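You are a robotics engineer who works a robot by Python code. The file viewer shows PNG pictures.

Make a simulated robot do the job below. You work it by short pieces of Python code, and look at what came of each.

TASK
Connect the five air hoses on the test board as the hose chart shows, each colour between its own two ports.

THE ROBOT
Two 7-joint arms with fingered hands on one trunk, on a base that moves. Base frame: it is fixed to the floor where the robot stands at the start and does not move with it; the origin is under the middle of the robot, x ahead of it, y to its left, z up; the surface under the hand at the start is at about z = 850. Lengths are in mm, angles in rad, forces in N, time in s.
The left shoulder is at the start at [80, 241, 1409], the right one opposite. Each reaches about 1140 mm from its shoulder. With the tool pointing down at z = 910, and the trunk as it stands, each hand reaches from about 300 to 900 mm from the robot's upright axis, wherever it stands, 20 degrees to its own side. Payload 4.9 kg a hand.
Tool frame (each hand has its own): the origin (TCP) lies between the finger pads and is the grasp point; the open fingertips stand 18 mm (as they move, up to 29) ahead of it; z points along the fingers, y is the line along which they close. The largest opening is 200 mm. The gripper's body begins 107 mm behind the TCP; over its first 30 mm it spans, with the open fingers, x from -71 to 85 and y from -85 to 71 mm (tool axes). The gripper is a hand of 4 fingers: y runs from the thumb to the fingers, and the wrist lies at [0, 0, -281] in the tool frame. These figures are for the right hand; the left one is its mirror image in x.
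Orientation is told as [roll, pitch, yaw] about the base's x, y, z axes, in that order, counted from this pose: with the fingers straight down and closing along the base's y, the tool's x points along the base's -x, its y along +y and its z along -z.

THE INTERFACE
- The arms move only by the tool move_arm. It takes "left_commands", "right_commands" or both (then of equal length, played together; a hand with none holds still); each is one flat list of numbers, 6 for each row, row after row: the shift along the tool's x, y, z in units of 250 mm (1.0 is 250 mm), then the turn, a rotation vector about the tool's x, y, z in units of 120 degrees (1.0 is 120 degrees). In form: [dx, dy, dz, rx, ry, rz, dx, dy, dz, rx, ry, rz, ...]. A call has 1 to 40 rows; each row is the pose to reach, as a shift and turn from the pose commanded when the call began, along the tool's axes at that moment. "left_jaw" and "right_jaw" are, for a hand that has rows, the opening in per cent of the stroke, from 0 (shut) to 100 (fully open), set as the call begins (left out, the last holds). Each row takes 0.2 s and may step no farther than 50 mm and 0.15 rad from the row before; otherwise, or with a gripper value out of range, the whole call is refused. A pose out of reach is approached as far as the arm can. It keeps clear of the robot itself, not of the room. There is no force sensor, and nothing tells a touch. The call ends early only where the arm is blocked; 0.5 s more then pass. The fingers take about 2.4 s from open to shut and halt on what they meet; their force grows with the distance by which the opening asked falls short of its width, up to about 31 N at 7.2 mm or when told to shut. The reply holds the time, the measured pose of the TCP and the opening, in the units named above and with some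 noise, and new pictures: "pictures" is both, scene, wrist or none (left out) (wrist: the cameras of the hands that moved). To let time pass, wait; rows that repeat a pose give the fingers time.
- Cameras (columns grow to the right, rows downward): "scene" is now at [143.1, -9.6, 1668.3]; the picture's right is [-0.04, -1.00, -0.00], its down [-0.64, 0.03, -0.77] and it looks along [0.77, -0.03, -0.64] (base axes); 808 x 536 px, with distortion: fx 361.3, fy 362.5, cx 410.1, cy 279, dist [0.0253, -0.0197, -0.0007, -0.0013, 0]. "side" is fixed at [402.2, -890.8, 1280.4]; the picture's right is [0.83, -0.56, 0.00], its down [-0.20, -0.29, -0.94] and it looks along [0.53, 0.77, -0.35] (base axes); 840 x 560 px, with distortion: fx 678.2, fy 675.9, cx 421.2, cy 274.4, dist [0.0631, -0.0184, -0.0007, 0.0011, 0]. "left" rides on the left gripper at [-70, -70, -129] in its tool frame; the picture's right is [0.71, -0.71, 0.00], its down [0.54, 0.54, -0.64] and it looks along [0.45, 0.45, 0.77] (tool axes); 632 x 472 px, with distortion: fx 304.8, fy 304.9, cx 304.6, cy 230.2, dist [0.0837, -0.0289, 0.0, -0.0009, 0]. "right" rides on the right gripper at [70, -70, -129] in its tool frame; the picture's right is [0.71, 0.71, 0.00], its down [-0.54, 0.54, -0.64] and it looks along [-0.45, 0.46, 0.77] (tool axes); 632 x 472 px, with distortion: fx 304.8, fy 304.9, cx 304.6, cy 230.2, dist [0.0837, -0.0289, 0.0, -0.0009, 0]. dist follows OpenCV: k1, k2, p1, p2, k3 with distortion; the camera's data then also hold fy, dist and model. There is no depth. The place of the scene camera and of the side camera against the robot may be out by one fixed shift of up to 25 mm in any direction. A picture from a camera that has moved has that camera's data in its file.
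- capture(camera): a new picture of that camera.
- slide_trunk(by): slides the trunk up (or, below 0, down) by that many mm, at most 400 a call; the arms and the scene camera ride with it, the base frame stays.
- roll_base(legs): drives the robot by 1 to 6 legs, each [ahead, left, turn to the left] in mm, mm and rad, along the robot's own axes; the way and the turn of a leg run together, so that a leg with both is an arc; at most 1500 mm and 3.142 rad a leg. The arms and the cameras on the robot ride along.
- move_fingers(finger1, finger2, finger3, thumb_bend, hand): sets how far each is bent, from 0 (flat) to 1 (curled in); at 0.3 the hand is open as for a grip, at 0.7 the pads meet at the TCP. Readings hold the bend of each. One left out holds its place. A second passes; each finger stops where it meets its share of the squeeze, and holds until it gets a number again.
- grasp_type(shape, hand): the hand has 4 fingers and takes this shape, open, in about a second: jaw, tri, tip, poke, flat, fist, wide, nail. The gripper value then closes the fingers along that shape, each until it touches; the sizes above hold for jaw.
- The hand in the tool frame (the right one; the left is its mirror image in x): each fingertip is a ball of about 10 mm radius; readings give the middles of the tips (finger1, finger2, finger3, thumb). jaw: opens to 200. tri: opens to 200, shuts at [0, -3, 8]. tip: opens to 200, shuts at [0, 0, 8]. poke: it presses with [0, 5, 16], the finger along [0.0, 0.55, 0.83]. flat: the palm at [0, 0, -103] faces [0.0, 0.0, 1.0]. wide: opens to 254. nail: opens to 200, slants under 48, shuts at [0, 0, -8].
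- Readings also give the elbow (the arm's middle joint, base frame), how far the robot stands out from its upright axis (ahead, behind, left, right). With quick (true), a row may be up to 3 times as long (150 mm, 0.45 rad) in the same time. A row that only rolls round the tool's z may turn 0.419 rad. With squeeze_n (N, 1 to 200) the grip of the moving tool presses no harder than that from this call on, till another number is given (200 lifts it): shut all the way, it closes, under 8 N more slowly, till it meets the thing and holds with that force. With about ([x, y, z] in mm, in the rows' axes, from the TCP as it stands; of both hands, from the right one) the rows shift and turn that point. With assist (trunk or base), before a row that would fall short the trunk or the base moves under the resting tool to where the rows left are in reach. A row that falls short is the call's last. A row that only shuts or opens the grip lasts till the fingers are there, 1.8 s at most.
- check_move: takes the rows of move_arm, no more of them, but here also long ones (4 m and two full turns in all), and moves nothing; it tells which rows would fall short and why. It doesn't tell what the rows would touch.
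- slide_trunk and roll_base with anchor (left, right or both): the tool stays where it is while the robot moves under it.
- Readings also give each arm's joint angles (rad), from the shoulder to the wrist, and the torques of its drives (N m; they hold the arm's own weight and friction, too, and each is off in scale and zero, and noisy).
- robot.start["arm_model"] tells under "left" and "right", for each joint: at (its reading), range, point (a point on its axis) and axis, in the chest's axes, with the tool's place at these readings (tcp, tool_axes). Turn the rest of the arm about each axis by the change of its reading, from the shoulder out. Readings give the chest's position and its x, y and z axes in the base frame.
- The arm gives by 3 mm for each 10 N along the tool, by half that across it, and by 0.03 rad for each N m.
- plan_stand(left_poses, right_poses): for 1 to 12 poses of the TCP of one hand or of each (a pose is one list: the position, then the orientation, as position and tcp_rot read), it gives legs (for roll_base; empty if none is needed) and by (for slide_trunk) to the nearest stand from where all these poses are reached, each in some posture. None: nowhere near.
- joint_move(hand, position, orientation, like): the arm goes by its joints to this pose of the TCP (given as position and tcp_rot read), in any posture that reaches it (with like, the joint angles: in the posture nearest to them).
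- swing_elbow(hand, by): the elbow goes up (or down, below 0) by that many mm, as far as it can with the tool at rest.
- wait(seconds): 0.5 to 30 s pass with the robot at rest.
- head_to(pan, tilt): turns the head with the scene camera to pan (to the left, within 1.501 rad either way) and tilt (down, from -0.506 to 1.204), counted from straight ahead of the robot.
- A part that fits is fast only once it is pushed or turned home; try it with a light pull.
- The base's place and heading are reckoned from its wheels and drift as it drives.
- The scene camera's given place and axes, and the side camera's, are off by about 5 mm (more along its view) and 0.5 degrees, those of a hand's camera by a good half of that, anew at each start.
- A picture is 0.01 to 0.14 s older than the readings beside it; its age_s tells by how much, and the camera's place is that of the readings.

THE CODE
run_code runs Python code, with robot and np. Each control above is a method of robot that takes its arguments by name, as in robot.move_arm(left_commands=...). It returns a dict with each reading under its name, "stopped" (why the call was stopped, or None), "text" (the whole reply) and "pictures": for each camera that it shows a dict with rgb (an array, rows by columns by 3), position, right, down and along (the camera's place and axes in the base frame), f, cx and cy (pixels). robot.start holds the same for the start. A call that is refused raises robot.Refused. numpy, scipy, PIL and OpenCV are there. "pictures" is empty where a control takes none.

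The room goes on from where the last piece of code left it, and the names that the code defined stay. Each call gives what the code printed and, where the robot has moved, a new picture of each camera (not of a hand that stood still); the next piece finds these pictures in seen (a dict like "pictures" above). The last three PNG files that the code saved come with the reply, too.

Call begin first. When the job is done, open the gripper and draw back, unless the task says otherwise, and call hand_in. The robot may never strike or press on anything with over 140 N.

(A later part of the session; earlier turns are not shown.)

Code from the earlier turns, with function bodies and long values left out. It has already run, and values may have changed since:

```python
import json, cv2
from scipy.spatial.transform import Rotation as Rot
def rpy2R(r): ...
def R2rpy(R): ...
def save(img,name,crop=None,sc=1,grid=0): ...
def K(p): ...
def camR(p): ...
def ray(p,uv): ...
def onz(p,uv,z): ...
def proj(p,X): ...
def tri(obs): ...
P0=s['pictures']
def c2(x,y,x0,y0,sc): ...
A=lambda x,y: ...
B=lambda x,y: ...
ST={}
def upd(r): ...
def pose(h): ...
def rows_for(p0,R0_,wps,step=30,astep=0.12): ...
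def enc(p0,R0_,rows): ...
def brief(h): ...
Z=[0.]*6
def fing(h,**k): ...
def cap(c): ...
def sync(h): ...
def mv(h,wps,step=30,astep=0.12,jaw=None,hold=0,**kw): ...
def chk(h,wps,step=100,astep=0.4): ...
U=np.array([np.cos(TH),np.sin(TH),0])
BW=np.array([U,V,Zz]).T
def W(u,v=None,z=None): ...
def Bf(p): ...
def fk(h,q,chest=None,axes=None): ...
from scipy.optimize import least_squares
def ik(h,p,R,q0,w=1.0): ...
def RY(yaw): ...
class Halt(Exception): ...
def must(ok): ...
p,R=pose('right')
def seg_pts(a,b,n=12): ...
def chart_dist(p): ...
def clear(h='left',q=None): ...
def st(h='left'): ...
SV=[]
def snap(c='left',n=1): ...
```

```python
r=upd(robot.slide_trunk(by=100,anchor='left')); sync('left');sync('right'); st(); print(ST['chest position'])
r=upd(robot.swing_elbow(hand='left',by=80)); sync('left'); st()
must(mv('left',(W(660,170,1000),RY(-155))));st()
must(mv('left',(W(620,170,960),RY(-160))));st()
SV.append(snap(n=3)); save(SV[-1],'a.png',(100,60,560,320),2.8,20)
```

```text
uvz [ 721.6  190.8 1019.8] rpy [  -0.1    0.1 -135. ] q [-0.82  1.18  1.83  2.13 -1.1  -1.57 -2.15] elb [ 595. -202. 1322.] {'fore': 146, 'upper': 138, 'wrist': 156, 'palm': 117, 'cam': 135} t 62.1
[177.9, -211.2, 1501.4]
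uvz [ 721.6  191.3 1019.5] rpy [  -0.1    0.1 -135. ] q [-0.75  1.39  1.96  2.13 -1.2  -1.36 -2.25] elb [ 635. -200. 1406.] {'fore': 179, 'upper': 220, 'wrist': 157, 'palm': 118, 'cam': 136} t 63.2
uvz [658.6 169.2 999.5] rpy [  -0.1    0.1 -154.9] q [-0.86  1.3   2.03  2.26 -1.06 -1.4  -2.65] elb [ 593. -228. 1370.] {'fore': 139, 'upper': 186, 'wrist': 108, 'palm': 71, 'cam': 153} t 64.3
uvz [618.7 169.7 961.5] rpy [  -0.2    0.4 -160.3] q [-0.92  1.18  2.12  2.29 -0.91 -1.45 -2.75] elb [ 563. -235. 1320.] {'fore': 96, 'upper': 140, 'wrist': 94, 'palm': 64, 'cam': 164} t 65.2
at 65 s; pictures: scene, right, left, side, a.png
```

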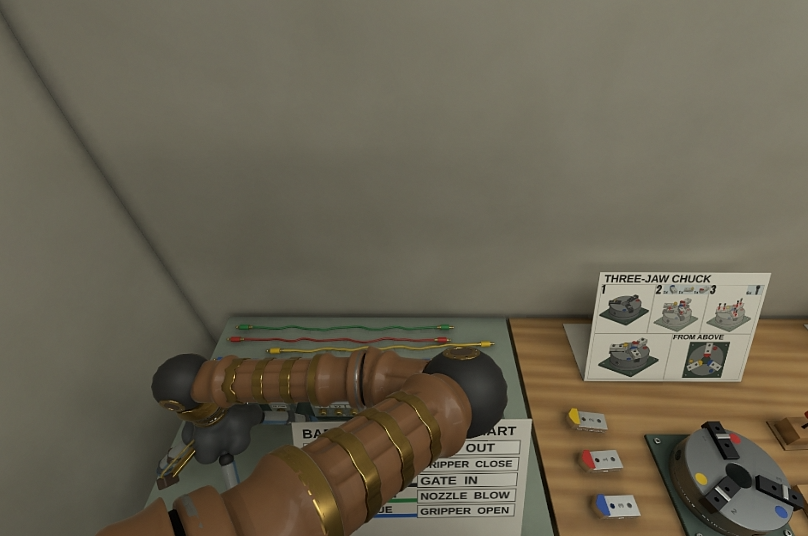

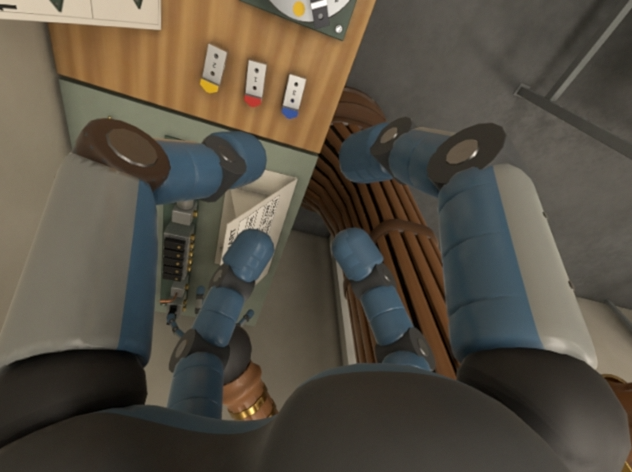

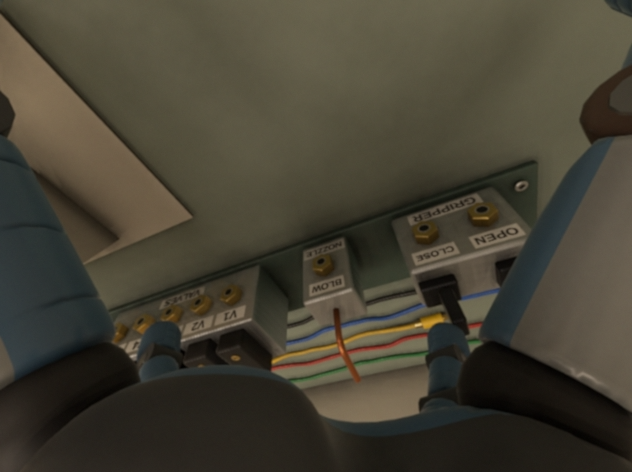

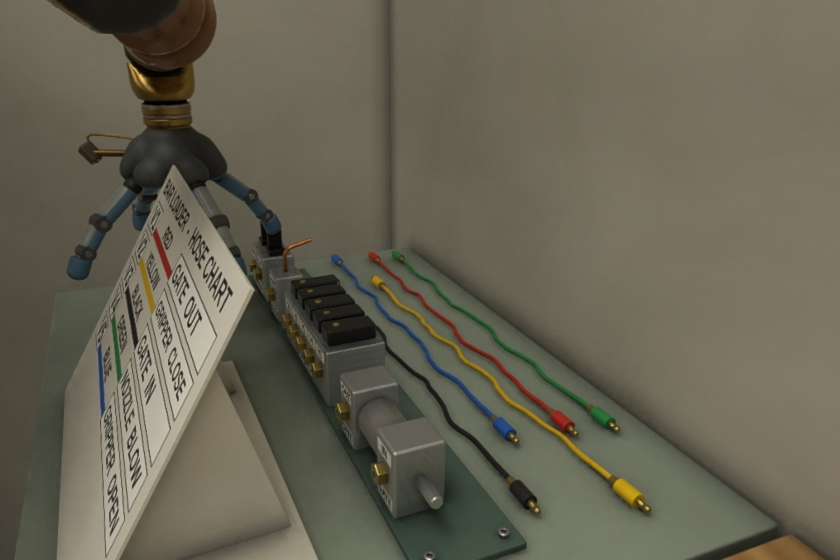

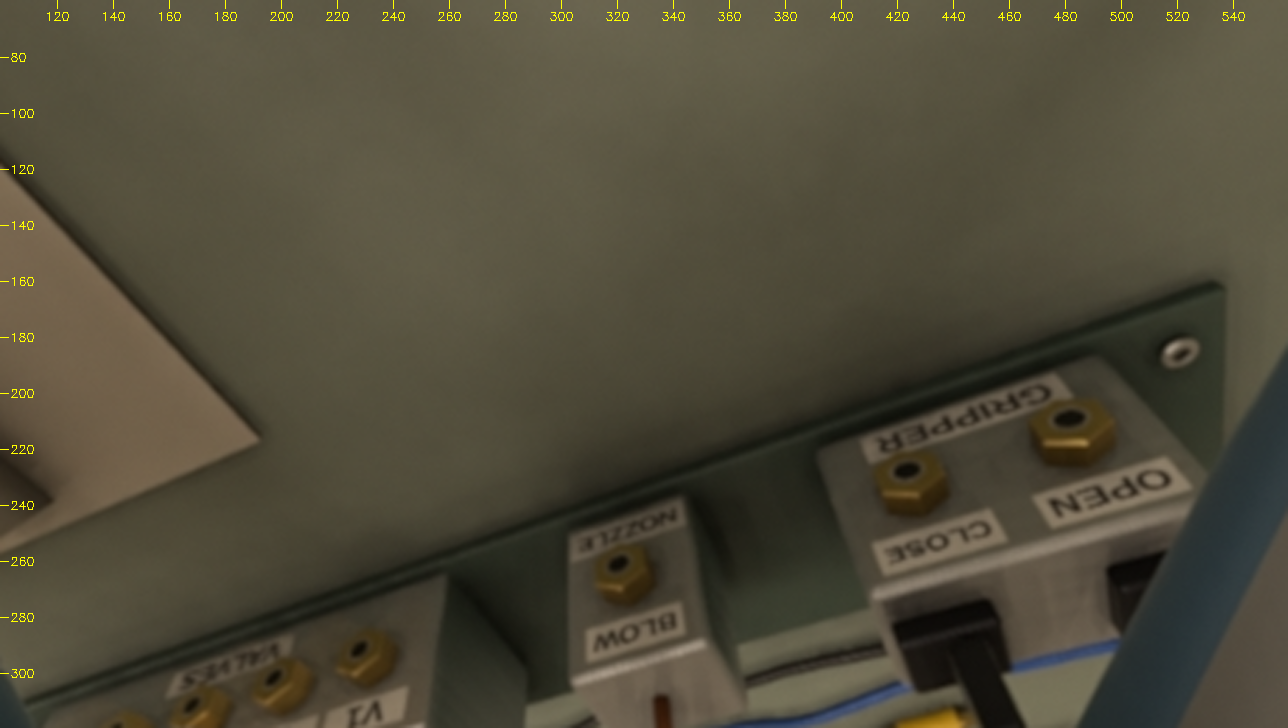

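```python
def go(*wps,**k):
    w=[(W(x[0]),RY(x[1]) if np.isscalar(x[1]) else x[1]) for x in wps]
    must(mv('left',w,**k)); st()
go(((660,150,1000),-160)); SV.append(snap(n=3))
go(((760,100,1060),-150),((760,-30,1040),-150),((740,-30,1040),-150)); SV.append(snap(n=3))
go(((790,-30,1060),-135),((790,-270,1060),-135),((745,-270,1035),-135)); SV.append(snap(n=3))
go(((800,-270,1060),-135),((810,-300,1040),-90)); SV.append(snap(n=3))
go(((790,-80,1060),-45)); SV.append(snap(n=3))
go(((770,-60,1060),0)); SV.append(snap(n=3))
go(((780,-40,1060),45)); SV.append(snap(n=3))
go(((780,-40,1060),90)); SV.append(snap(n=3))
def mosaic(ims,nc=2):
    ims=[np.asarray(i).astype(np.uint8) for i in ims]
    while len(ims)%nc: ims.append(np.zeros_like(ims[0]))
    return np.vstack([np.hstack(ims[i:i+nc]) for i in range(0,len(ims),nc)])
save(mosaic([p['rgb'] for p in SV[4:8]]),'a.png');save(mosaic([p['rgb'] for p in SV[8:12]]),'b.png')
```

```text
uvz [659.9 148.4 999.4] rpy [   0.1   -0.1 -160. ] q [-0.94  1.25  2.01  2.26 -1.04 -1.47 -2.66] elb [ 564. -247. 1346.] {'fore': 131, 'upper': 169, 'wrist': 89, 'palm': 50, 'cam': 139} t 66.7
uvz [ 738.7  -31.6 1041.1] rpy [   0.1    0.  -150.1] q [-1.22  1.42  1.93  2.12 -1.24 -1.35 -2.01] elb [ 476. -333. 1426.] {'fore': 182, 'upper': 272, 'wrist': 105, 'palm': 57, 'cam': 30} t 69.4
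uvz [ 744.4 -271.5 1036. ] rpy [  -0.1   -0.1 -135. ] q [-1.55  1.28  1.74  1.82 -1.25 -1.48 -1.11] elb [ 338. -355. 1369.] {'fore': 164, 'upper': 307, 'wrist': 109, 'palm': 62, 'cam': 30} t 73.9
uvz [ 808.5 -300.2 1041. ] rpy [ -0.   -0.1 -89.9] q [-1.41  1.3   1.69  1.61 -1.29 -1.46 -0.23] elb [ 397. -351. 1381.] {'fore': 179, 'upper': 275, 'wrist': 168, 'palm': 125, 'cam': 107} t 76.3
uvz [ 787.7  -80.  1060.7] rpy [ -0.6  -0.1 -45.1] q [-1.25  1.33  1.77  1.98 -1.27 -1.5   0.02] elb [ 462. -330. 1389.] {'fore': 197, 'upper': 246, 'wrist': 160, 'palm': 113, 'cam': 160} t 78.3
uvz [ 768.3  -60.5 1062.3] rpy [-0.2  0.2  0.2] q [-1.24  1.4   1.84  2.04 -1.29 -1.42  0.72] elb [ 468. -334. 1417.] {'fore': 202, 'upper': 267, 'wrist': 141, 'palm': 92, 'cam': 205} t 80.1
uvz [ 778.2  -40.5 1061.3] rpy [ 0.   0.1 44.9] q [-1.17  1.48  1.88  2.04 -1.34 -1.35  1.44] elb [ 497. -324. 1446.] {'fore': 214, 'upper': 280, 'wrist': 150, 'palm': 102, 'cam': 243} t 82.6
uvz [ 777.5  -40.2 1060.8] rpy [-0.1 -0.1 90.2] q [-1.16  1.53  1.91  2.04 -1.37 -1.28  2.22] elb [ 505. -323. 1466.] {'fore': 220, 'upper': 301, 'wrist': 151, 'palm': 103, 'cam': 216} t 84.4
at 84 s; pictures: scene, left, side, a.png, b.png
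```

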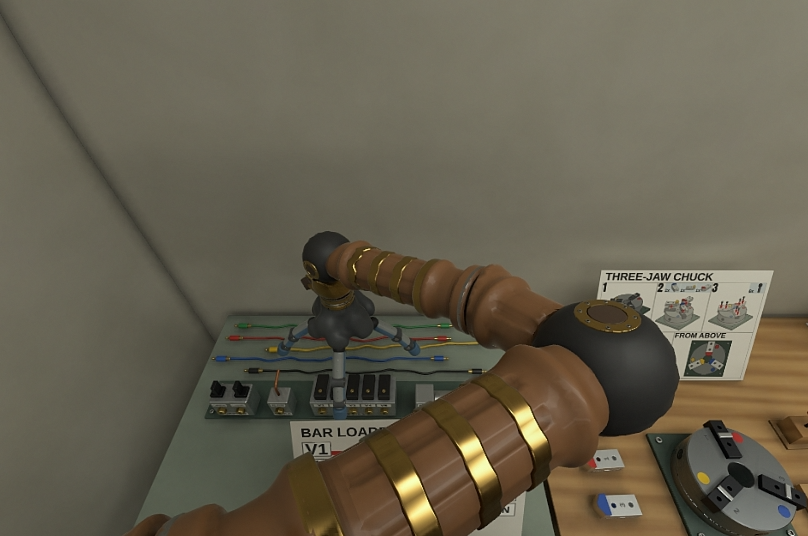

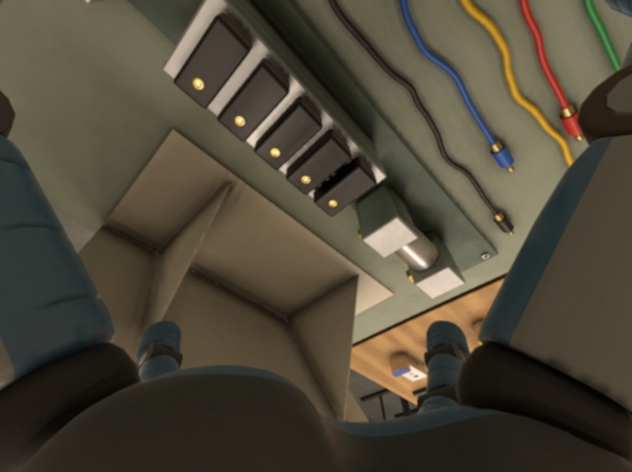

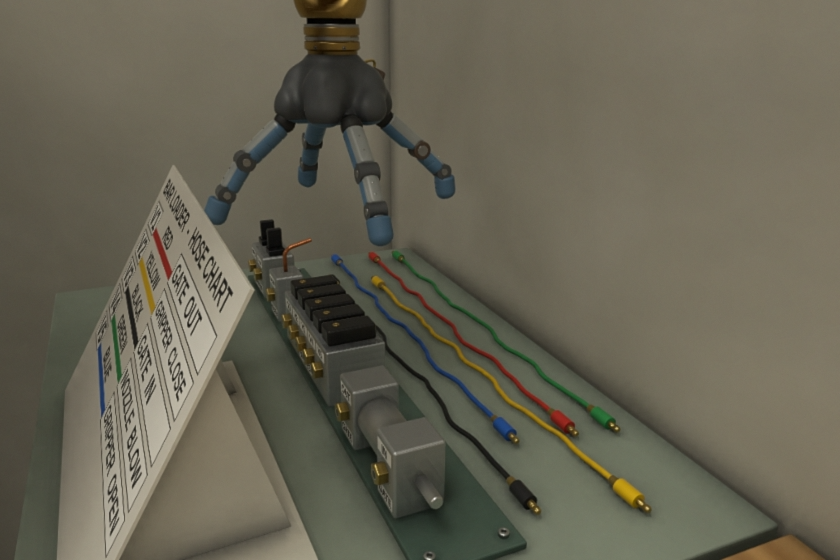

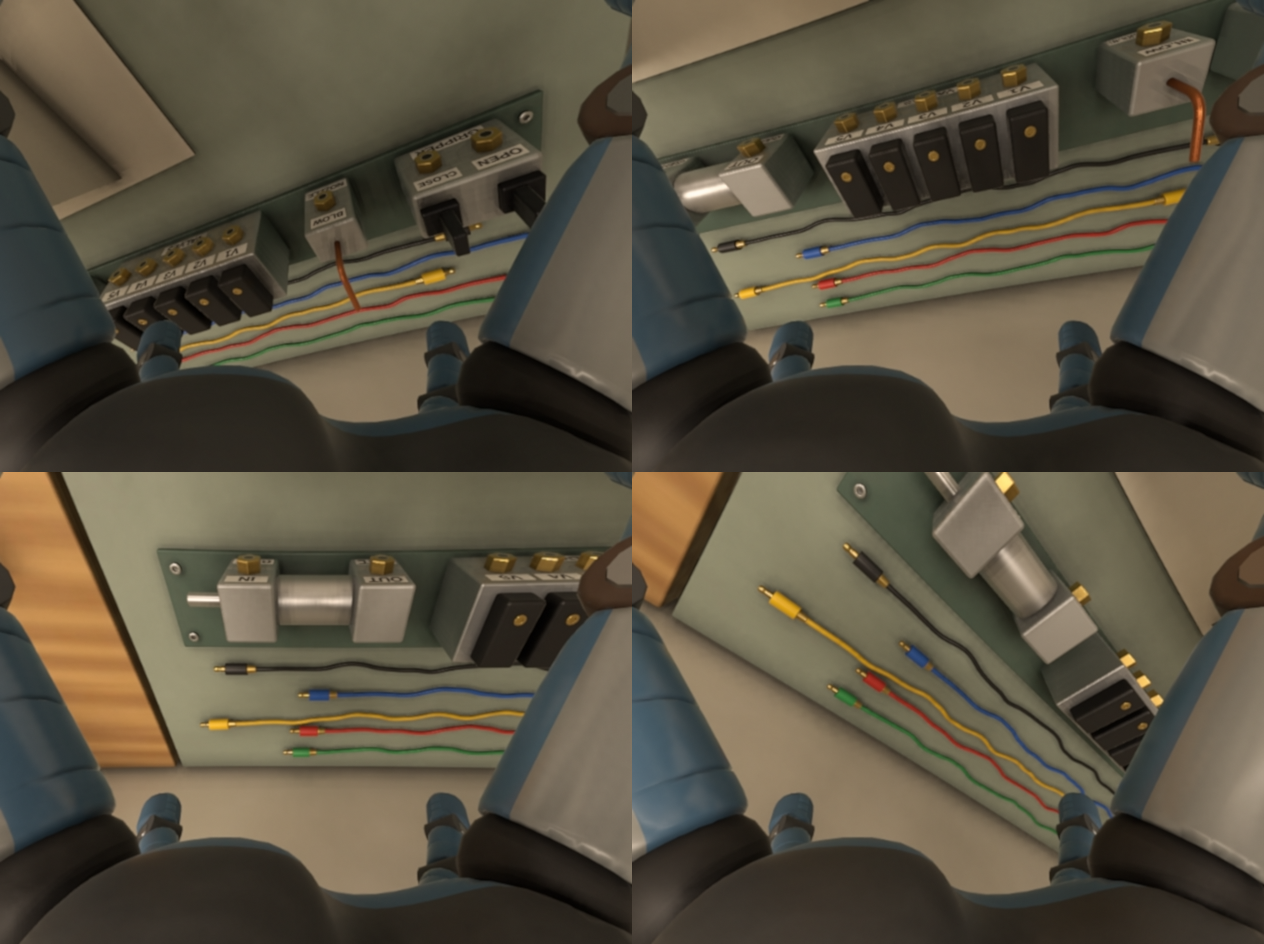

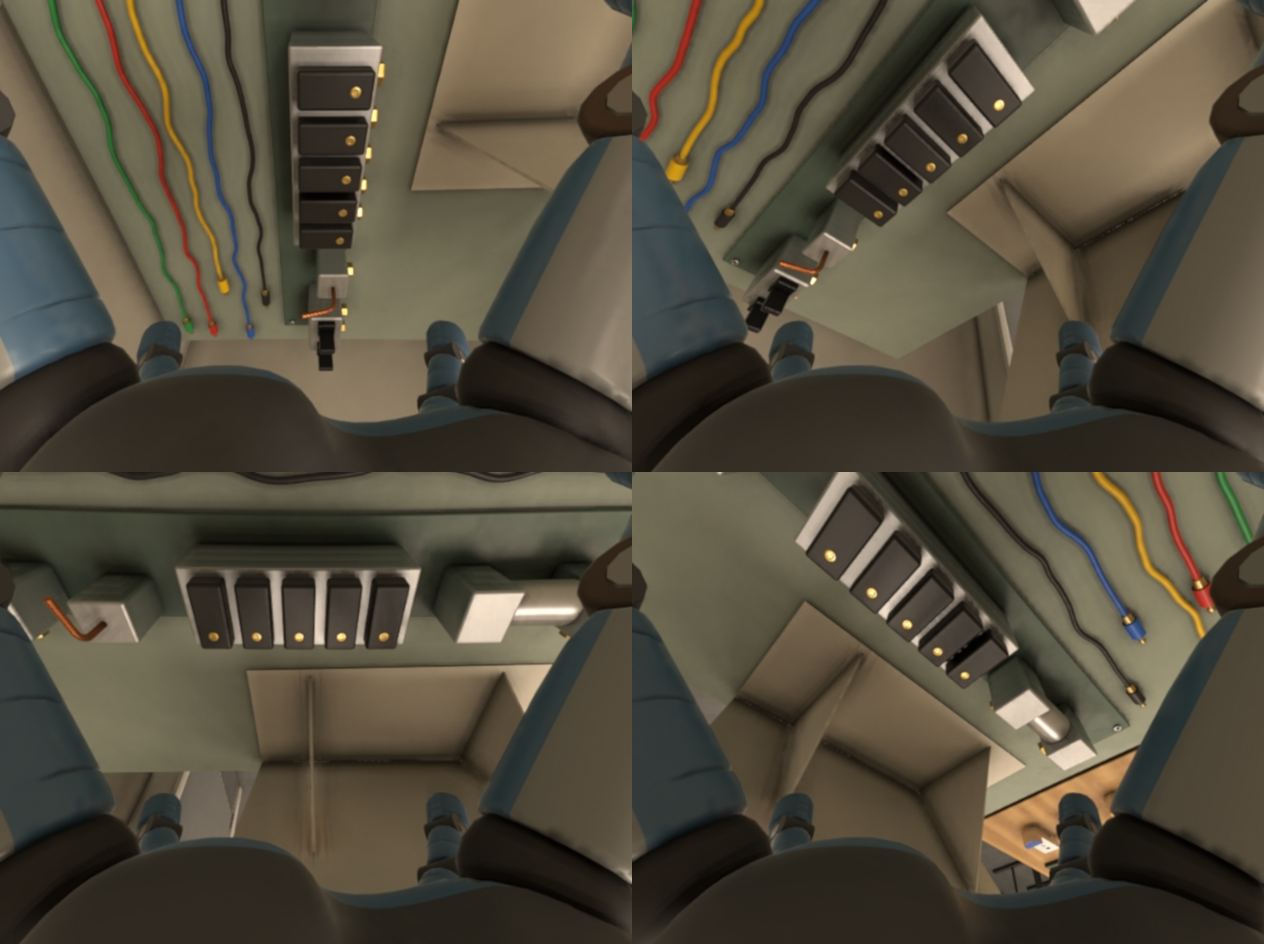

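```python
def blob(p,uv,r,mode):
    a=p['rgb'].astype(float); x,y=uv
    for it in range(4):
        x0,y0=int(round(x))-r-1,int(round(y))-r-1
        if x0<0 or y0<0 or x0+2*r+3>a.shape[1] or y0+2*r+3>a.shape[0]: return None
        w=a[y0:y0+2*r+3,x0:x0+2*r+3]; Y,X=np.mgrid[y0:y0+2*r+3,x0:x0+2*r+3]
        m=np.clip(r+0.5-np.hypot(X-x,Y-y),0,1)
        if mode=='brass':
            g=w[...,0]-w[...,2]; lo=np.percentile(g[m>0],20); hi=np.percentile(g[m>0],90); g=np.clip((g-lo)/(hi-lo+1e-6)*2.5-0.75,0,1)
        elif mode=='dark':
            g=-w[...,0]; hi=g[m>0].max(); lo=np.percentile(g[m>0],40); g=np.clip((g-lo)/(hi-lo+1e-6)*2-0.7,0,1)
        elif mode=='screw':
            g=w[...,0]; lo=np.percentile(g[m>0],25); hi=np.percentile(g[m>0],90); g=np.clip((g-lo)/(hi-lo+1e-6)*3-0.6,0,1)
        g=g*m
        if g.sum()<1e-3: return None
        x,y=(g*X).sum()/g.sum(),(g*Y).sum()/g.sum()
    return np.array([x,y])
F={}
d0=[(431,190),(411,166),(388,140),(362,109),(333,74)];d1=[(431.5,120.5),(382,121.5),(333,121.5),(284.5,121.5),(235.5,121.5)];d11=[(198,84),(239,121),(274,152),(305,179),(332,203)]
for i in range(5): F['D%d'%(i+1)]=tri([(SV[0],d0[i]),(SV[1],d1[i]),(SV[11],d11[i])])[0]
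F['sFL']=tri([(SV[2],(437,131)),(SV[3],(520.5,185)),(SV[4],(526,117))])[0]
F['sFR']=tri([(SV[6],(175,96.5)),(P0['side'],(429,555))])[0]
F['sBR']=tri([(SV[6],(194,164)),(SV[7],(228,18.5)),(SV[11],(485,256))])[0]
F['sBL']=tri([(SV[0],(469,282)),(SV[9],(104,261))])[0]
for n,a,b in (('OPEN',(405.5,124),(481,208.5)),('CLOSE',(352.5,124.5),(423.5,227.5)),('BLOW',(241.5,124),(320,261)),('V1',(116,122),(227.5,291.5))):
    F[n]=tri([(SV[2],a),(SV[3],b)])[0]
for k,v in F.items(): print(k,Bf(v).round(1))
```

```text
D1 [748.2  36.6 948.4]
D2 [747.9  -0.2 948.4]
D3 [747.8 -36.9 948.1]
D4 [747.8 -74.1 947.4]
D5 [ 747.7 -111.   948. ]
sFL [739.4 316.9 861.1]
sFR [ 740.8 -395.3  855. ]
sBR [ 807.  -392.7  859.1]
sBL [809.7 309.3 865.9]
OPEN [719.  274.  894.2]
CLOSE [718.6 229.9 894.9]
BLOW [718.2 136.8 894.9]
V1 [718.8  34.8 893.7]
at 84 s; pictures: none, as the robot has not moved
```

```python
for i in range(2,6): F['V%d'%i]=W(718.7,35.5-37*(i-1),894.3)
def onu(p,uv,u):
    o,d=ray(p,uv); return o+d*(u-o@U)/(d@U)
F['OUT']=W(718.7,Bf(onz(SV[6],(381,86),894.3))[1],894.3);F['IN']=W(718.7,Bf(onz(SV[6],(248,86),894.3))[1],894.3)
PN=['OPEN','CLOSE','BLOW','V1','V2','V3','V4','V5','OUT','IN']
OBS=[];tiles=[]
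for i,p in enumerate(SV):
    for k,X in F.items():
        uv=proj(p,X); dist=(X-p['position'])@p['along']
        if dist<50 or not(12<uv[0]<620 and 12<uv[1]<350): continue
        px=305/dist
        if k in PN:
            d=(p['position']-X);d/=np.linalg.norm(d)
            if -d@U<0.24: continue
            b=blob(p,uv,max(3,int(round(4.5*px))),'dark')
        elif k[0]=='D': b=blob(p,uv,int(round(6.5*px)),'brass')
        else: b=blob(p,uv,int(round(7*px)),'screw')
        if b is None: continue
        OBS.append([i,k,b])
        t=cv2.warpAffine(p['rgb'].astype(np.uint8),np.array([[4,0,48-4*b[0]],[0,4,48-4*b[1]]]),(97,97),flags=cv2.INTER_CUBIC)
        cv2.circle(t,(48,48),1,(0,255,255),-1); cv2.putText(t,'%d:%d %s'%(len(OBS)-1,i,k),(1,11),0,0.38,(255,255,0),1); tiles.append(t)
save(mosaic(tiles,13),'a.png')
```

```text
at 84 s; pictures: a.png
```

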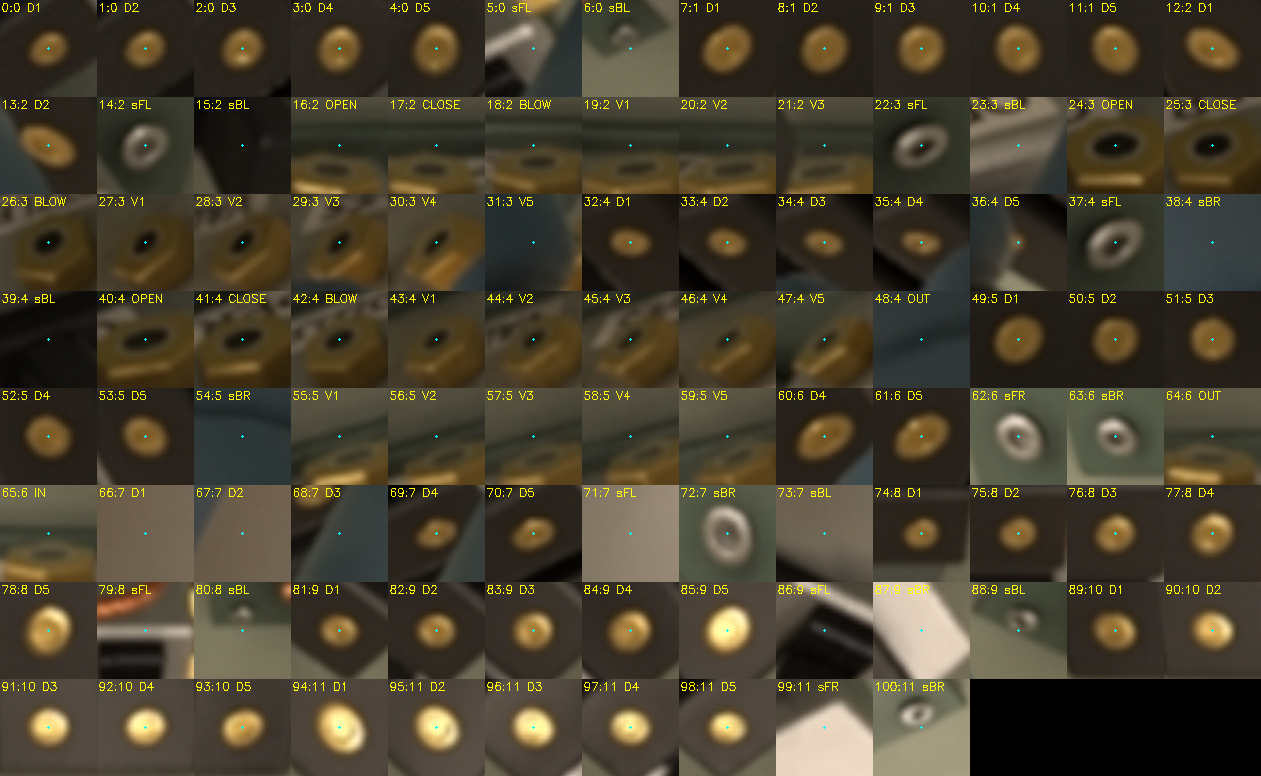

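```python
bad={5,6,15,23,31,36,38,39,48,54,66,67,68,71,73,79,80,86,87,88,99,100,13}
man={16:(0,22),17:(0,20),18:(0,16),19:(0,22),20:(0,23),21:(0,24),55:(0,24),56:(0,27),57:(0,26),58:(0,28),59:(0,28),64:(0,23),65:(0,20)}
O2=[];tiles=[]
for j,(i,k,b) in enumerate(OBS):
    if j in bad: continue
    w=1.0
    if j in man:
        b=b+np.array(man[j])/4; a=SV[i]['rgb'].astype(float); g=a[...,0]-a[...,2]
        for it in range(3):
            Y,X=np.mgrid[0:472,0:632]; ang=np.radians(-15 if i==5 else 0)
            dx=(X-b[0])*np.cos(ang)+(Y-b[1])*np.sin(ang);dy=-(X-b[0])*np.sin(ang)+(Y-b[1])*np.cos(ang)
            m=np.clip(3*(1-np.hypot(dx/8,dy/2.6)),0,1); ww=np.clip(np.percentile(g[m>0],55)-g,0,None)*m
            b=np.array([(ww*X).sum(),(ww*Y).sum()])/ww.sum()
        w=0.6
        t=cv2.warpAffine(np.clip(a*1.8,0,255).astype(np.uint8),np.array([[6,0,96-6*b[0]],[0,6,96-6*b[1]]]),(193,193),flags=cv2.INTER_CUBIC)
        cv2.circle(t,(96,96),1,(0,255,255),-1); cv2.putText(t,'%d:%d %s'%(j,i,k),(1,11),0,0.38,(255,255,0),1); tiles.append(t)
    if k[0]=='s': w=0.5
    O2.append((i,k,b,w))
save(mosaic(tiles,7),'a.png')
def corr(p,he,dv=None):
    q=dict(p); C=camR(p); pos=p['position']+C@he[:3]; C=C@Rot.from_rotvec(he[3:6]).as_matrix()
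    if dv is not None: pos=pos+dv[:3]; C=Rot.from_rotvec(dv[3:]).as_matrix()@C
    q['position']=pos; q['right'],q['down'],q['along']=C.T; return q
names=[k for k in F if any(o[1]==k for o in O2)]
def unpack(x): 
    n=len(names); return x[:6],dict(zip(names,x[6:6+3*n].reshape(n,3))),x[6+3*n:].reshape(-1,6)
def res(x):
    he,FF,dv=unpack(x); cs=[corr(p,he,d) for p,d in zip(SV,dv)]
    r=[(proj(cs[i],FF[k])-b)*w/0.25 for i,k,b,w in O2]
    r.append(he[:3]/3);r.append(he[3:]/0.006)
    r.append((dv[:,:3]/0.4).ravel());r.append((dv[:,3:]/0.0015).ravel())
    PP=np.array([Bf(FF[k]) for k in PN]); A_=np.c_[np.ones(10),PP[:,1]]
    r.append((PP[:,0]-A_@np.linalg.lstsq(A_,PP[:,0],rcond=None)[0])/0.2); r.append((PP[:,2]-PP[:,2].mean())/0.2)
    return np.concatenate(r)
x0=np.r_[np.zeros(6),np.concatenate([F[k] for k in names]),np.zeros(6*len(SV))]
o=least_squares(res,x0,x_scale=np.r_[[1]*3,[.003]*3,[1]*(3*len(names)),([1]*3+[.003]*3)*len(SV)],loss='soft_l1')
HE,FF,dv=unpack(o.x); print('HE',HE[:3],np.degrees(HE[3:]),'rms px',np.sqrt(np.mean((o.fun[:2*len(O2)]*.25)**2)))
for k in names: print(k,Bf(FF[k]).round(2))
print(np.c_[dv[:,:3],dv[:,3:]*1000].round(1))
```

```text
HE [ 1.482  0.221 -0.006] [-0.111 -0.149  0.049] rms px 0.19082750963826914
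D1 [748.85  36.67 949.42]
D2 [748.61  -0.11 949.46]
D3 [748.4  -36.92 949.46]
D4 [748.2  -73.79 949.44]
D5 [ 748.04 -110.53  949.25]
sFL [740.03 317.32 861.93]
sFR [ 737.33 -392.45  860.05]
sBR [ 806.51 -391.7   862.94]
OPEN [719.72 274.4  895.49]
CLOSE [719.46 230.48 895.49]
BLOW [718.86 137.53 895.52]
V1 [718.08  36.68 895.58]
V2 [717.88  -0.23 895.61]
V3 [717.66 -37.29 895.53]
V4 [717.58 -74.87 895.49]
V5 [ 717.02 -112.    895.47]
OUT [ 716.35 -204.57  895.51]
IN [ 715.46 -316.52  895.49]
[[-0.1  0.   0.   0.2  0.2  0.6]
 [ 0.1 -0.2  0.  -0.5 -0.4 -0.3]
 [ 0.1 -0.1  0.2 -0.8 -0.2 -1.2]
 [-0.2  0.3  0.2  0.3  0.1 -0.6]
 [-0.  -0.  -0.2  0.5  2.1 -0.4]
 [-0.2 -0.1  0.1 -0.1 -0.8 -0.6]
 [ 0.4 -0.1 -0.1 -0.8 -1.7  1.5]
 [-0.4  0.1  0.1  0.7  1.1  0.9]
 [ 0.1  0.4 -0.2  0.1 -0.3 -0. ]
 [ 0.3 -0.2 -0.4 -1.6 -1.5  0.9]
 [-0.2 -0.   0.4  0.2  1.8  0.1]
 [ 0.1 -0.  -0.3 -0.2 -0.8 -1. ]]
at 84 s; pictures: a.png
```

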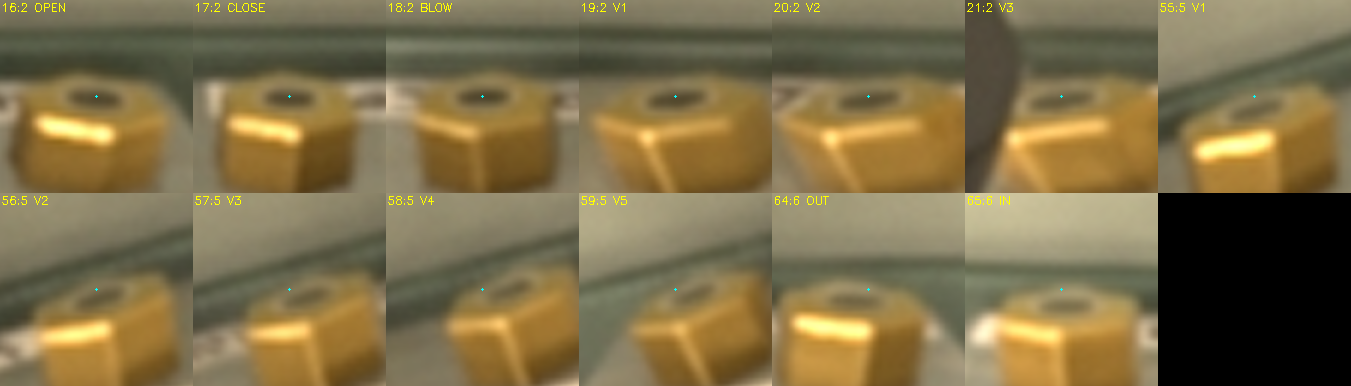

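```python
fix={(2,'OPEN'):(-2,2),(2,'CLOSE'):(0,2),(2,'BLOW'):(0,1),(2,'V1'):(1,3),(2,'V2'):(0,5),(2,'V3'):(0,5),(5,'V1'):(1,15),(5,'V2'):(4,8),(5,'V3'):(18,9),(5,'V4'):(32,-1),(5,'V5'):(31,0),(6,'OUT'):(-15,12),(6,'IN'):(5,16)}
O2=[(i,k,b+np.array(fix.get((i,k),(0,0)))/6,w) for i,k,b,w in O2]
o=least_squares(res,o.x,x_scale=np.r_[[1]*3,[.003]*3,[1]*(3*len(names)),([1]*3+[.003]*3)*len(SV)],loss='soft_l1')
HE,FF,dv=unpack(o.x); print('HE',HE[:3],np.degrees(HE[3:]),'rms px',np.sqrt(np.mean((o.fun[:2*len(O2)]*.25)**2)))
for k in names: print(k,Bf(FF[k]).round(2))
SD0=snap('side',6)
im=cv2.resize(SD0['rgb'][240:560,230:530].astype(np.uint8),None,fx=3.5,fy=3.5,interpolation=cv2.INTER_CUBIC)
for k in names:
    uv=proj(SD0,FF[k]); c=((uv-[230,240]+.5)*3.5-.5).round().astype(int); cv2.circle(im,tuple(int(x) for x in c),2,(255,0,0),-1)
save(im,'a.png')
save(SD0,'b.png',(270,280,410,500),5,10)
```

```text
HE [0.342 0.426 0.31 ] [0.031 0.072 0.075] rms px 0.11956728028602048
D1 [748.62  37.   948.7 ]
D2 [748.44   0.15 948.64]
D3 [748.28 -36.74 948.58]
D4 [748.12 -73.65 948.5 ]
D5 [ 747.98 -110.54  948.33]
sFL [739.18 317.2  862.82]
sFR [ 740.7  -398.33  845.28]
sBR [ 806.86 -392.61  860.06]
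OPEN [719.42 274.34 895.66]
CLOSE [719.18 230.46 895.64]
BLOW [718.65 137.72 895.63]
V1 [718.13  37.25 895.59]
V2 [717.95   0.58 895.64]
V3 [717.78 -36.08 895.6 ]
V4 [717.47 -72.67 895.69]
V5 [ 717.16 -108.58  895.66]
OUT [ 716.8  -206.98  895.65]
IN [ 716.15 -316.41  895.64]
at 84 s; pictures: a.png, b.png
```

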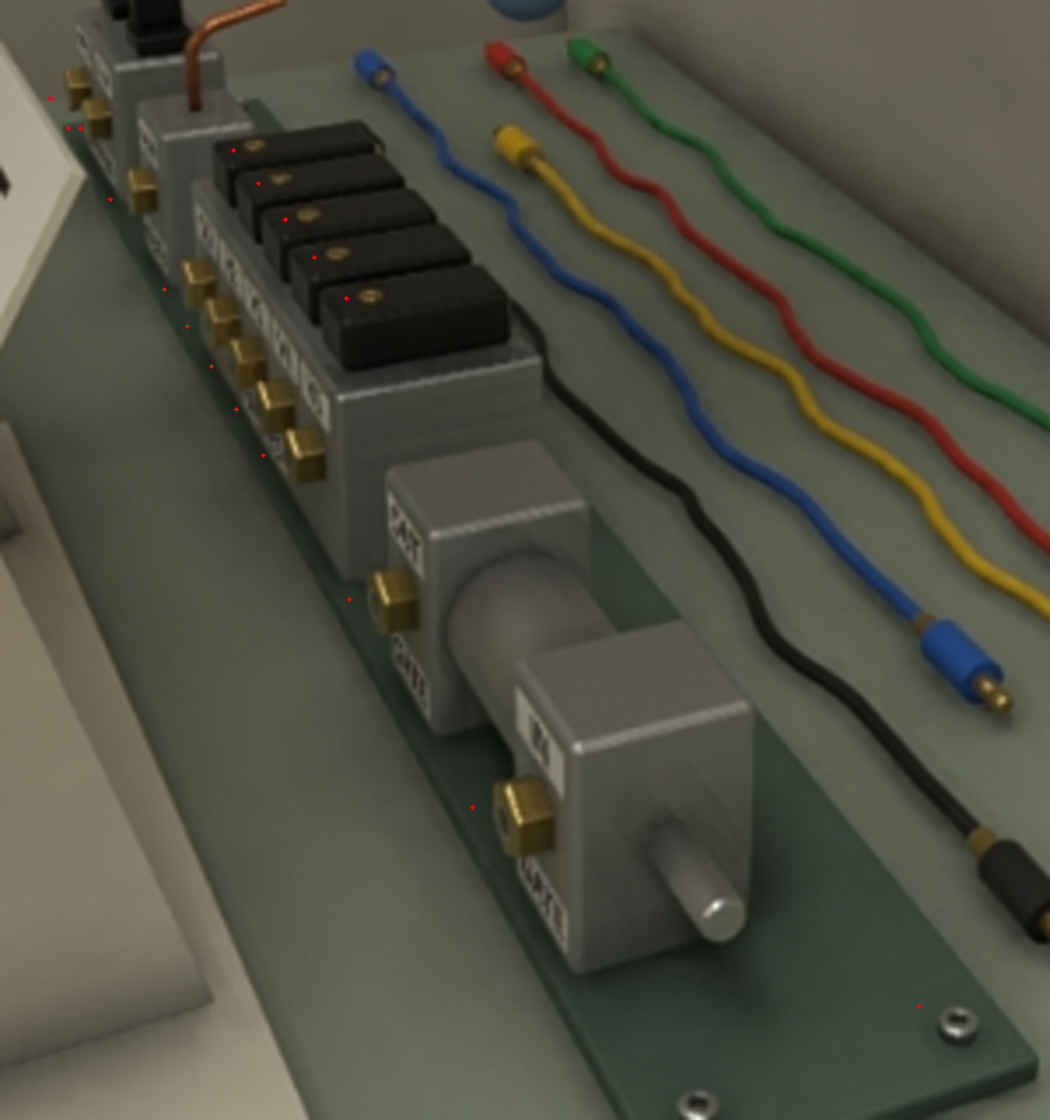

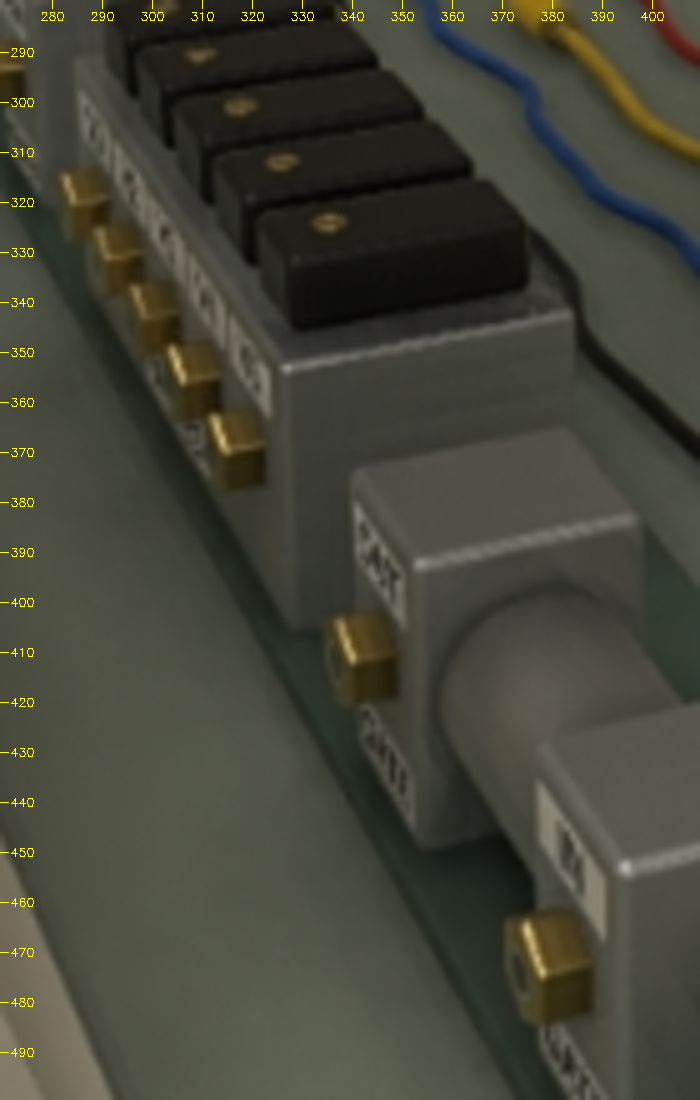

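```python
PORT={k:FF[k].copy() for k in PN}
for i in range(1,6):
    b=Bf(FF['D%d'%i]); PORT['V%d'%i]=W(717.92+0.0055*b[1],b[1]+0.17,895.6)
so={'D5':(335.4,324.0),'D4':(326.0,311.8),'D3':(317.8,300.8),'D2':(310.0,290.6),'D1':(302.5,281.1),'IN':(373.0,474.0),'OUT':(337.0,411.6),'sBR':(503.1,531.4),'BLOW':(267.1,294.2),'CLOSE':(254.2,273.1),'OPEN':(249.1,264.8)}
sw={k:(1 if k[0]=='D' else .6 if k in('IN','OUT') else .3) for k in so}
def rs(x):
    c=corr(SD0,x); return np.r_[np.concatenate([(proj(c,FF[k])-so[k])*sw[k]/.25 for k in so]),x[:3]/15,x[3:]/0.01]
o2=least_squares(rs,np.zeros(6),x_scale=[1,1,1,.003,.003,.003]); HS=o2.x; print(HS)
for k in so: print(k,(proj(corr(SD0,HS),FF[k])-so[k]).round(2))
def L(n=2): return corr(snap('left',n),HE)
def S(n=3): return corr(snap('side',n),HS)
must(mv('left',[(W(830,-200,1060),RY(0)),(W(860,-350,1000),RY(-90))]));st()
upd(robot.grasp_type(shape='tip',hand='left'))
must(mv('left',(W(860,-350,1000),RY(-90)),jaw=25,hold=8));st()
a=L(3); save(a,'a.png',(150,0,470,260),4,20)
```

```text
[-4.867 -4.88  12.016 -0.008 -0.006 -0.   ]
D5 [0.04 0.19]
D4 [0.24 0.22]
D3 [-0.08  0.01]
D2 [-0.17 -0.17]
D1 [-0.   -0.31]
IN [-0.01 -0.57]
OUT [-0.22  0.35]
sBR [0.23 0.34]
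BLOW [-0.23  0.28]
CLOSE [0.34 0.74]
OPEN [0.19 0.29]
uvz [ 857.8 -350.4 1002.6] rpy [ -0.2   0.1 -90.2] q [-1.28  1.33  1.75  1.3  -1.38 -1.34 -0.08] elb [ 449. -335. 1386.] {'fore': 169, 'upper': 248, 'wrist': 203, 'palm': 168, 'cam': 148} t 90.3
uvz [ 857.9 -350.2 1002.7] rpy [ -0.1  -0.1 -90. ] q [-1.28  1.33  1.75  1.3  -1.38 -1.34 -0.08] elb [ 453. -335. 1389.] {'fore': 169, 'upper': 248, 'wrist': 202, 'palm': 167, 'cam': 148} t 95.8
at 96 s; pictures: scene, left, side, a.png
```

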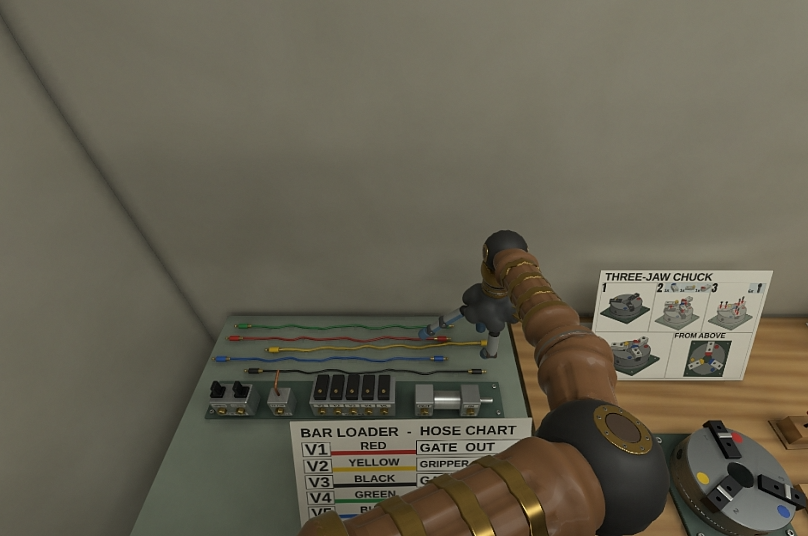

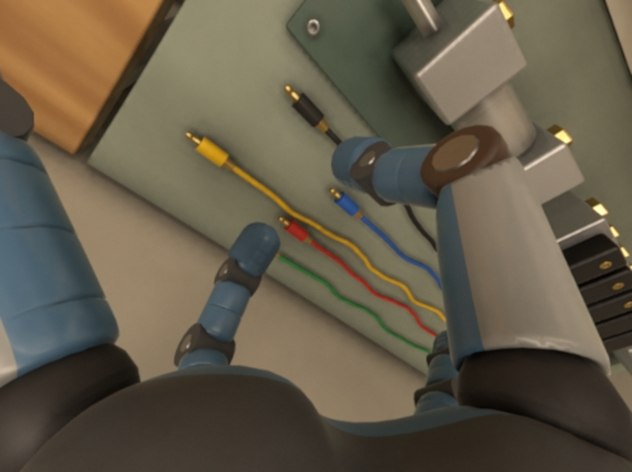

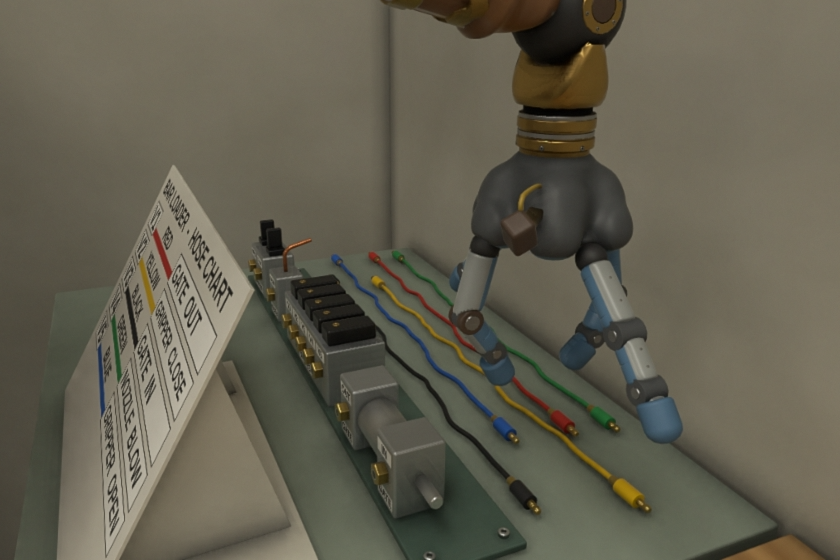

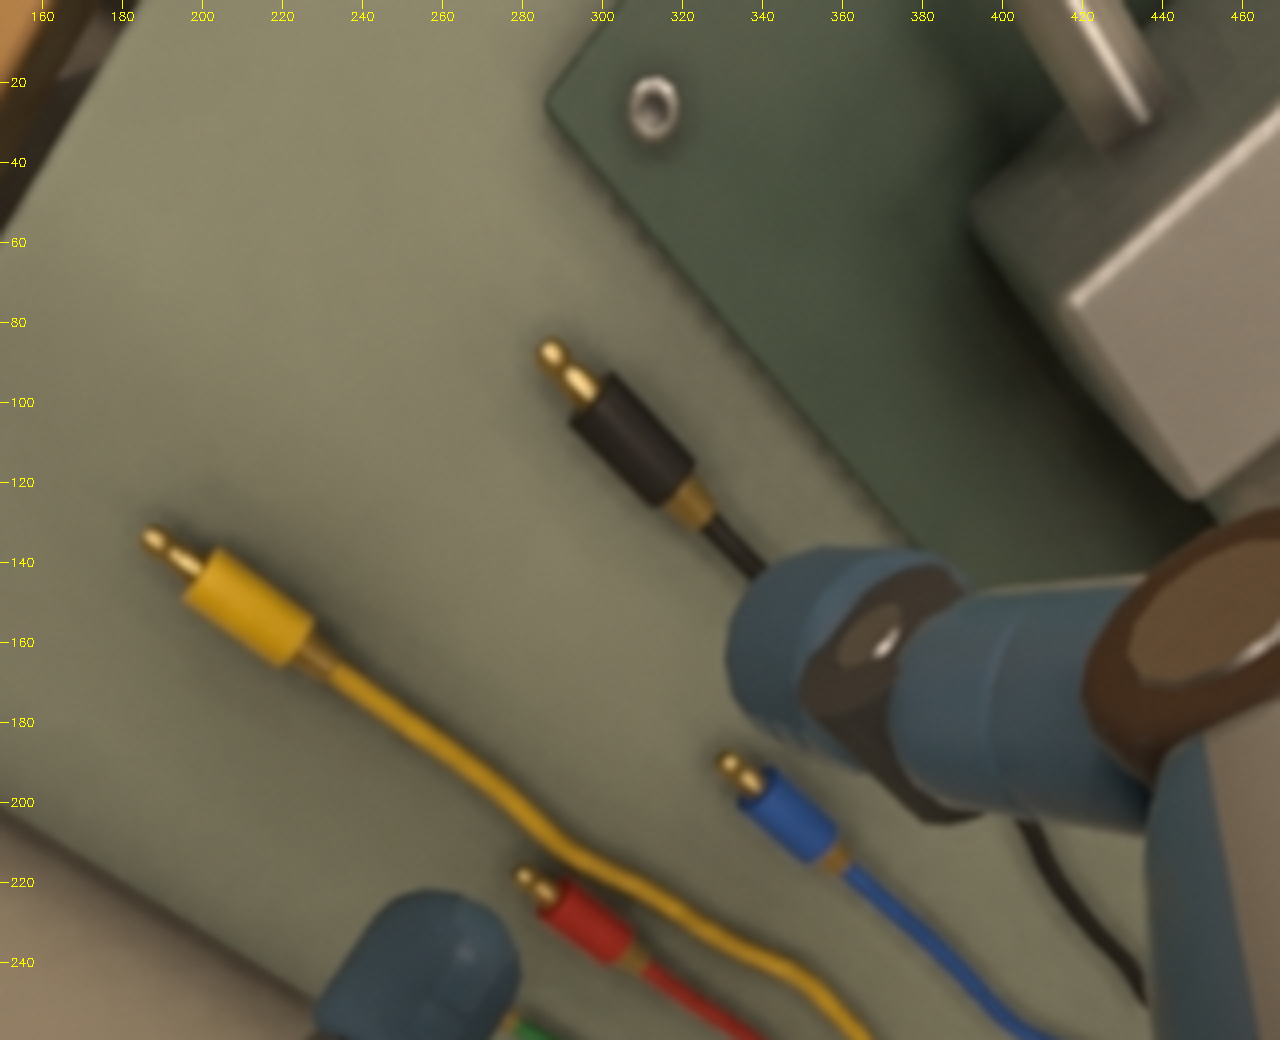

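```python
def cx(X,Y,x0,y0,sc): return np.array([x0+(X+.5)/sc-.5,y0+(Y+.5)/sc-.5])
A=lambda x,y:cx(x,y,150,0,4); B=lambda x,y:cx(x,y,220,200,2.5)
SDc=corr(SD0,HS)
for n,p1,p2 in (('blk',A(551,354),B(791,775)),('yel',A(153,540),B(1067,770)),('blue',A(730,765),B(739,600)),('red',A(525,877),B(887,580))):
    X,e=tri([(a,p1),(SDc,p2)]); print(n,Bf(X),e)
for n,l in (('blk',[(551,354),(570,421),(612,371),(657,507),(696,465),(705,523),(695,531),(715,511),(540,363),(563,343)]),('yel',[(153,540),(183,597),(219,548),(281,668),(315,622),(330,672)])):
    print(n,np.array([Bf(onz(a,A(*x),857.5))[:2] for x in l]).round(1).tolist())
save(SD0,'a.png',(480,390,680,530),6,10)
print(ST['left_bend'],ST['left_fingertips'])
```

```text
blk [ 851.521 -376.559  855.871] [0.5, 0.5]
yel [ 945.579 -413.6    855.459] [0.5, 0.5]
blue [ 892.566 -273.994  854.328] [0.3, 0.3]
red [ 958.416 -287.891  855.119] [0.4, 0.4]
blk [[851.6, -377.0], [858.4, -365.2], [844.9, -365.8], [857.9, -338.6], [845.5, -339.2], [852.8, -328.2], [855.6, -328.5], [849.3, -328.7], [854.5, -377.5], [848.3, -376.7]]
yel [[944.9, -413.8], [952.1, -401.7], [935.9, -402.4], [951.3, -375.1], [935.4, -376.5], [943.7, -366.1]]
[0.0, 0.6, 0.0, 0.6] [[-146.2, -0.4, -13.3], [0.5, 34.2, 8.3], [146.2, 0.5, -13.1], [-0.7, -34.1, 8.7]]
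at 96 s; pictures: a.png
```

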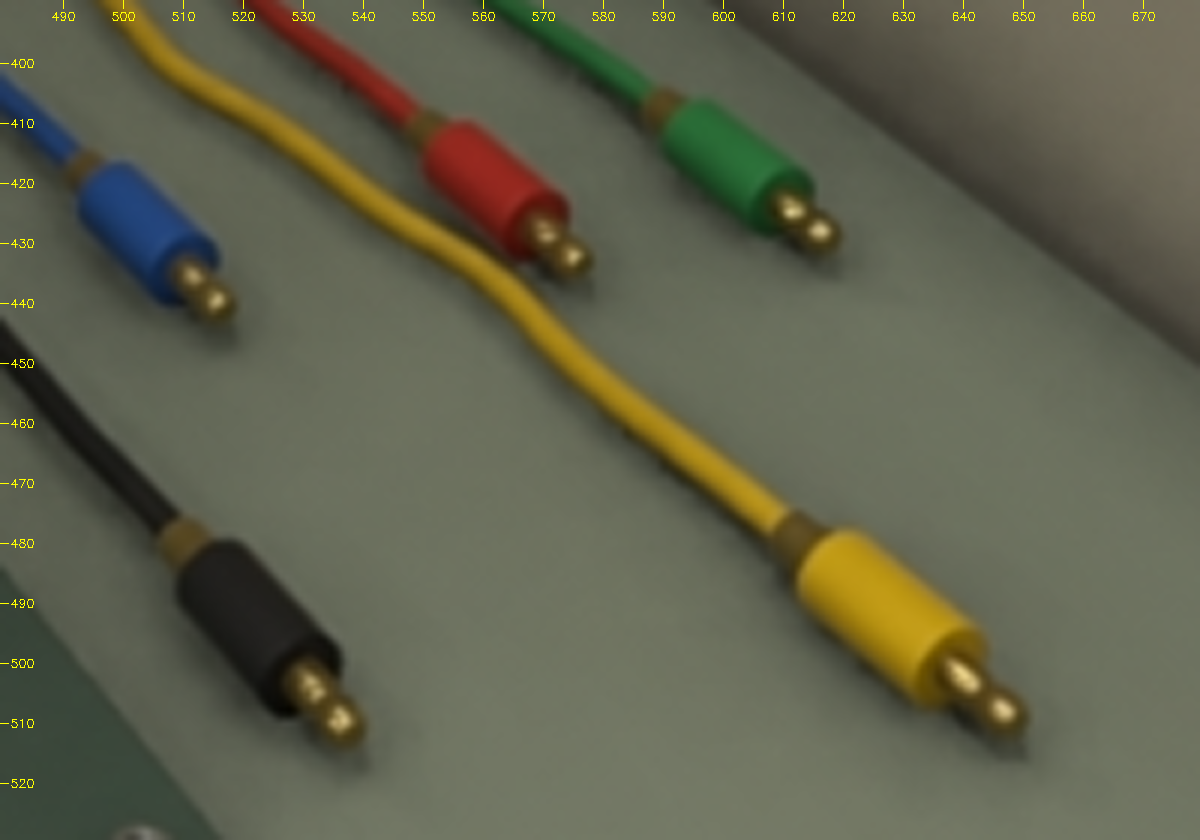

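```python
def T(X,p=None):
    o,R=pose('left') if p is None else p['tcp']; return (np.array(X)-o)@R
def fset(n=6,**k):
    r=upd(robot.move_fingers(hand='left',**k)); prev=np.array(r['left_bend'])
    for i in range(n):
        r=upd(robot.wait(seconds=0.7)); b=np.array(r['left_bend'])
        if np.abs(b-prev).max()<0.015: break
        prev=b
    print('bend',r['left_bend'],r['left_fingertips']); return r
go(((860,-330,1020),0))
l1=L();s1=S()
fset(finger1=1.0); l2=L();s2=S()
fset(finger3=1.0); l3=L();s3=S()
save(mosaic([l1['rgb'],l2['rgb'],l3['rgb']]),'a.png')
save(mosaic([x['rgb'][170:430,380:740] for x in (s1,s2,s3)]),'b.png',None,1.8)
```

```text
uvz [ 858.6 -329.5 1020.9] rpy [-0.2  0.2  0.1] q [-1.27  1.41  1.81  1.37 -1.45 -1.31  1.43] elb [ 459. -340. 1415.] {'fore': 193, 'upper': 272, 'wrist': 207, 'palm': 169, 'cam': 287} t 99.0
bend [1.0, 0.6, 0.0, 0.6] [[25.4, -0.8, -57.3], [0.5, 34.2, 8.3], [146.2, 0.5, -13.1], [0.2, -34.8, 7.8]]
bend [1.0, 0.6, 0.88, 0.61] [[25.8, 0.1, -61.2], [0.5, 34.2, 8.3], [-16.4, -0.2, -30.7], [0.4, -34.4, 7.5]]
at 109 s; pictures: scene, left, side, a.png, b.png
```

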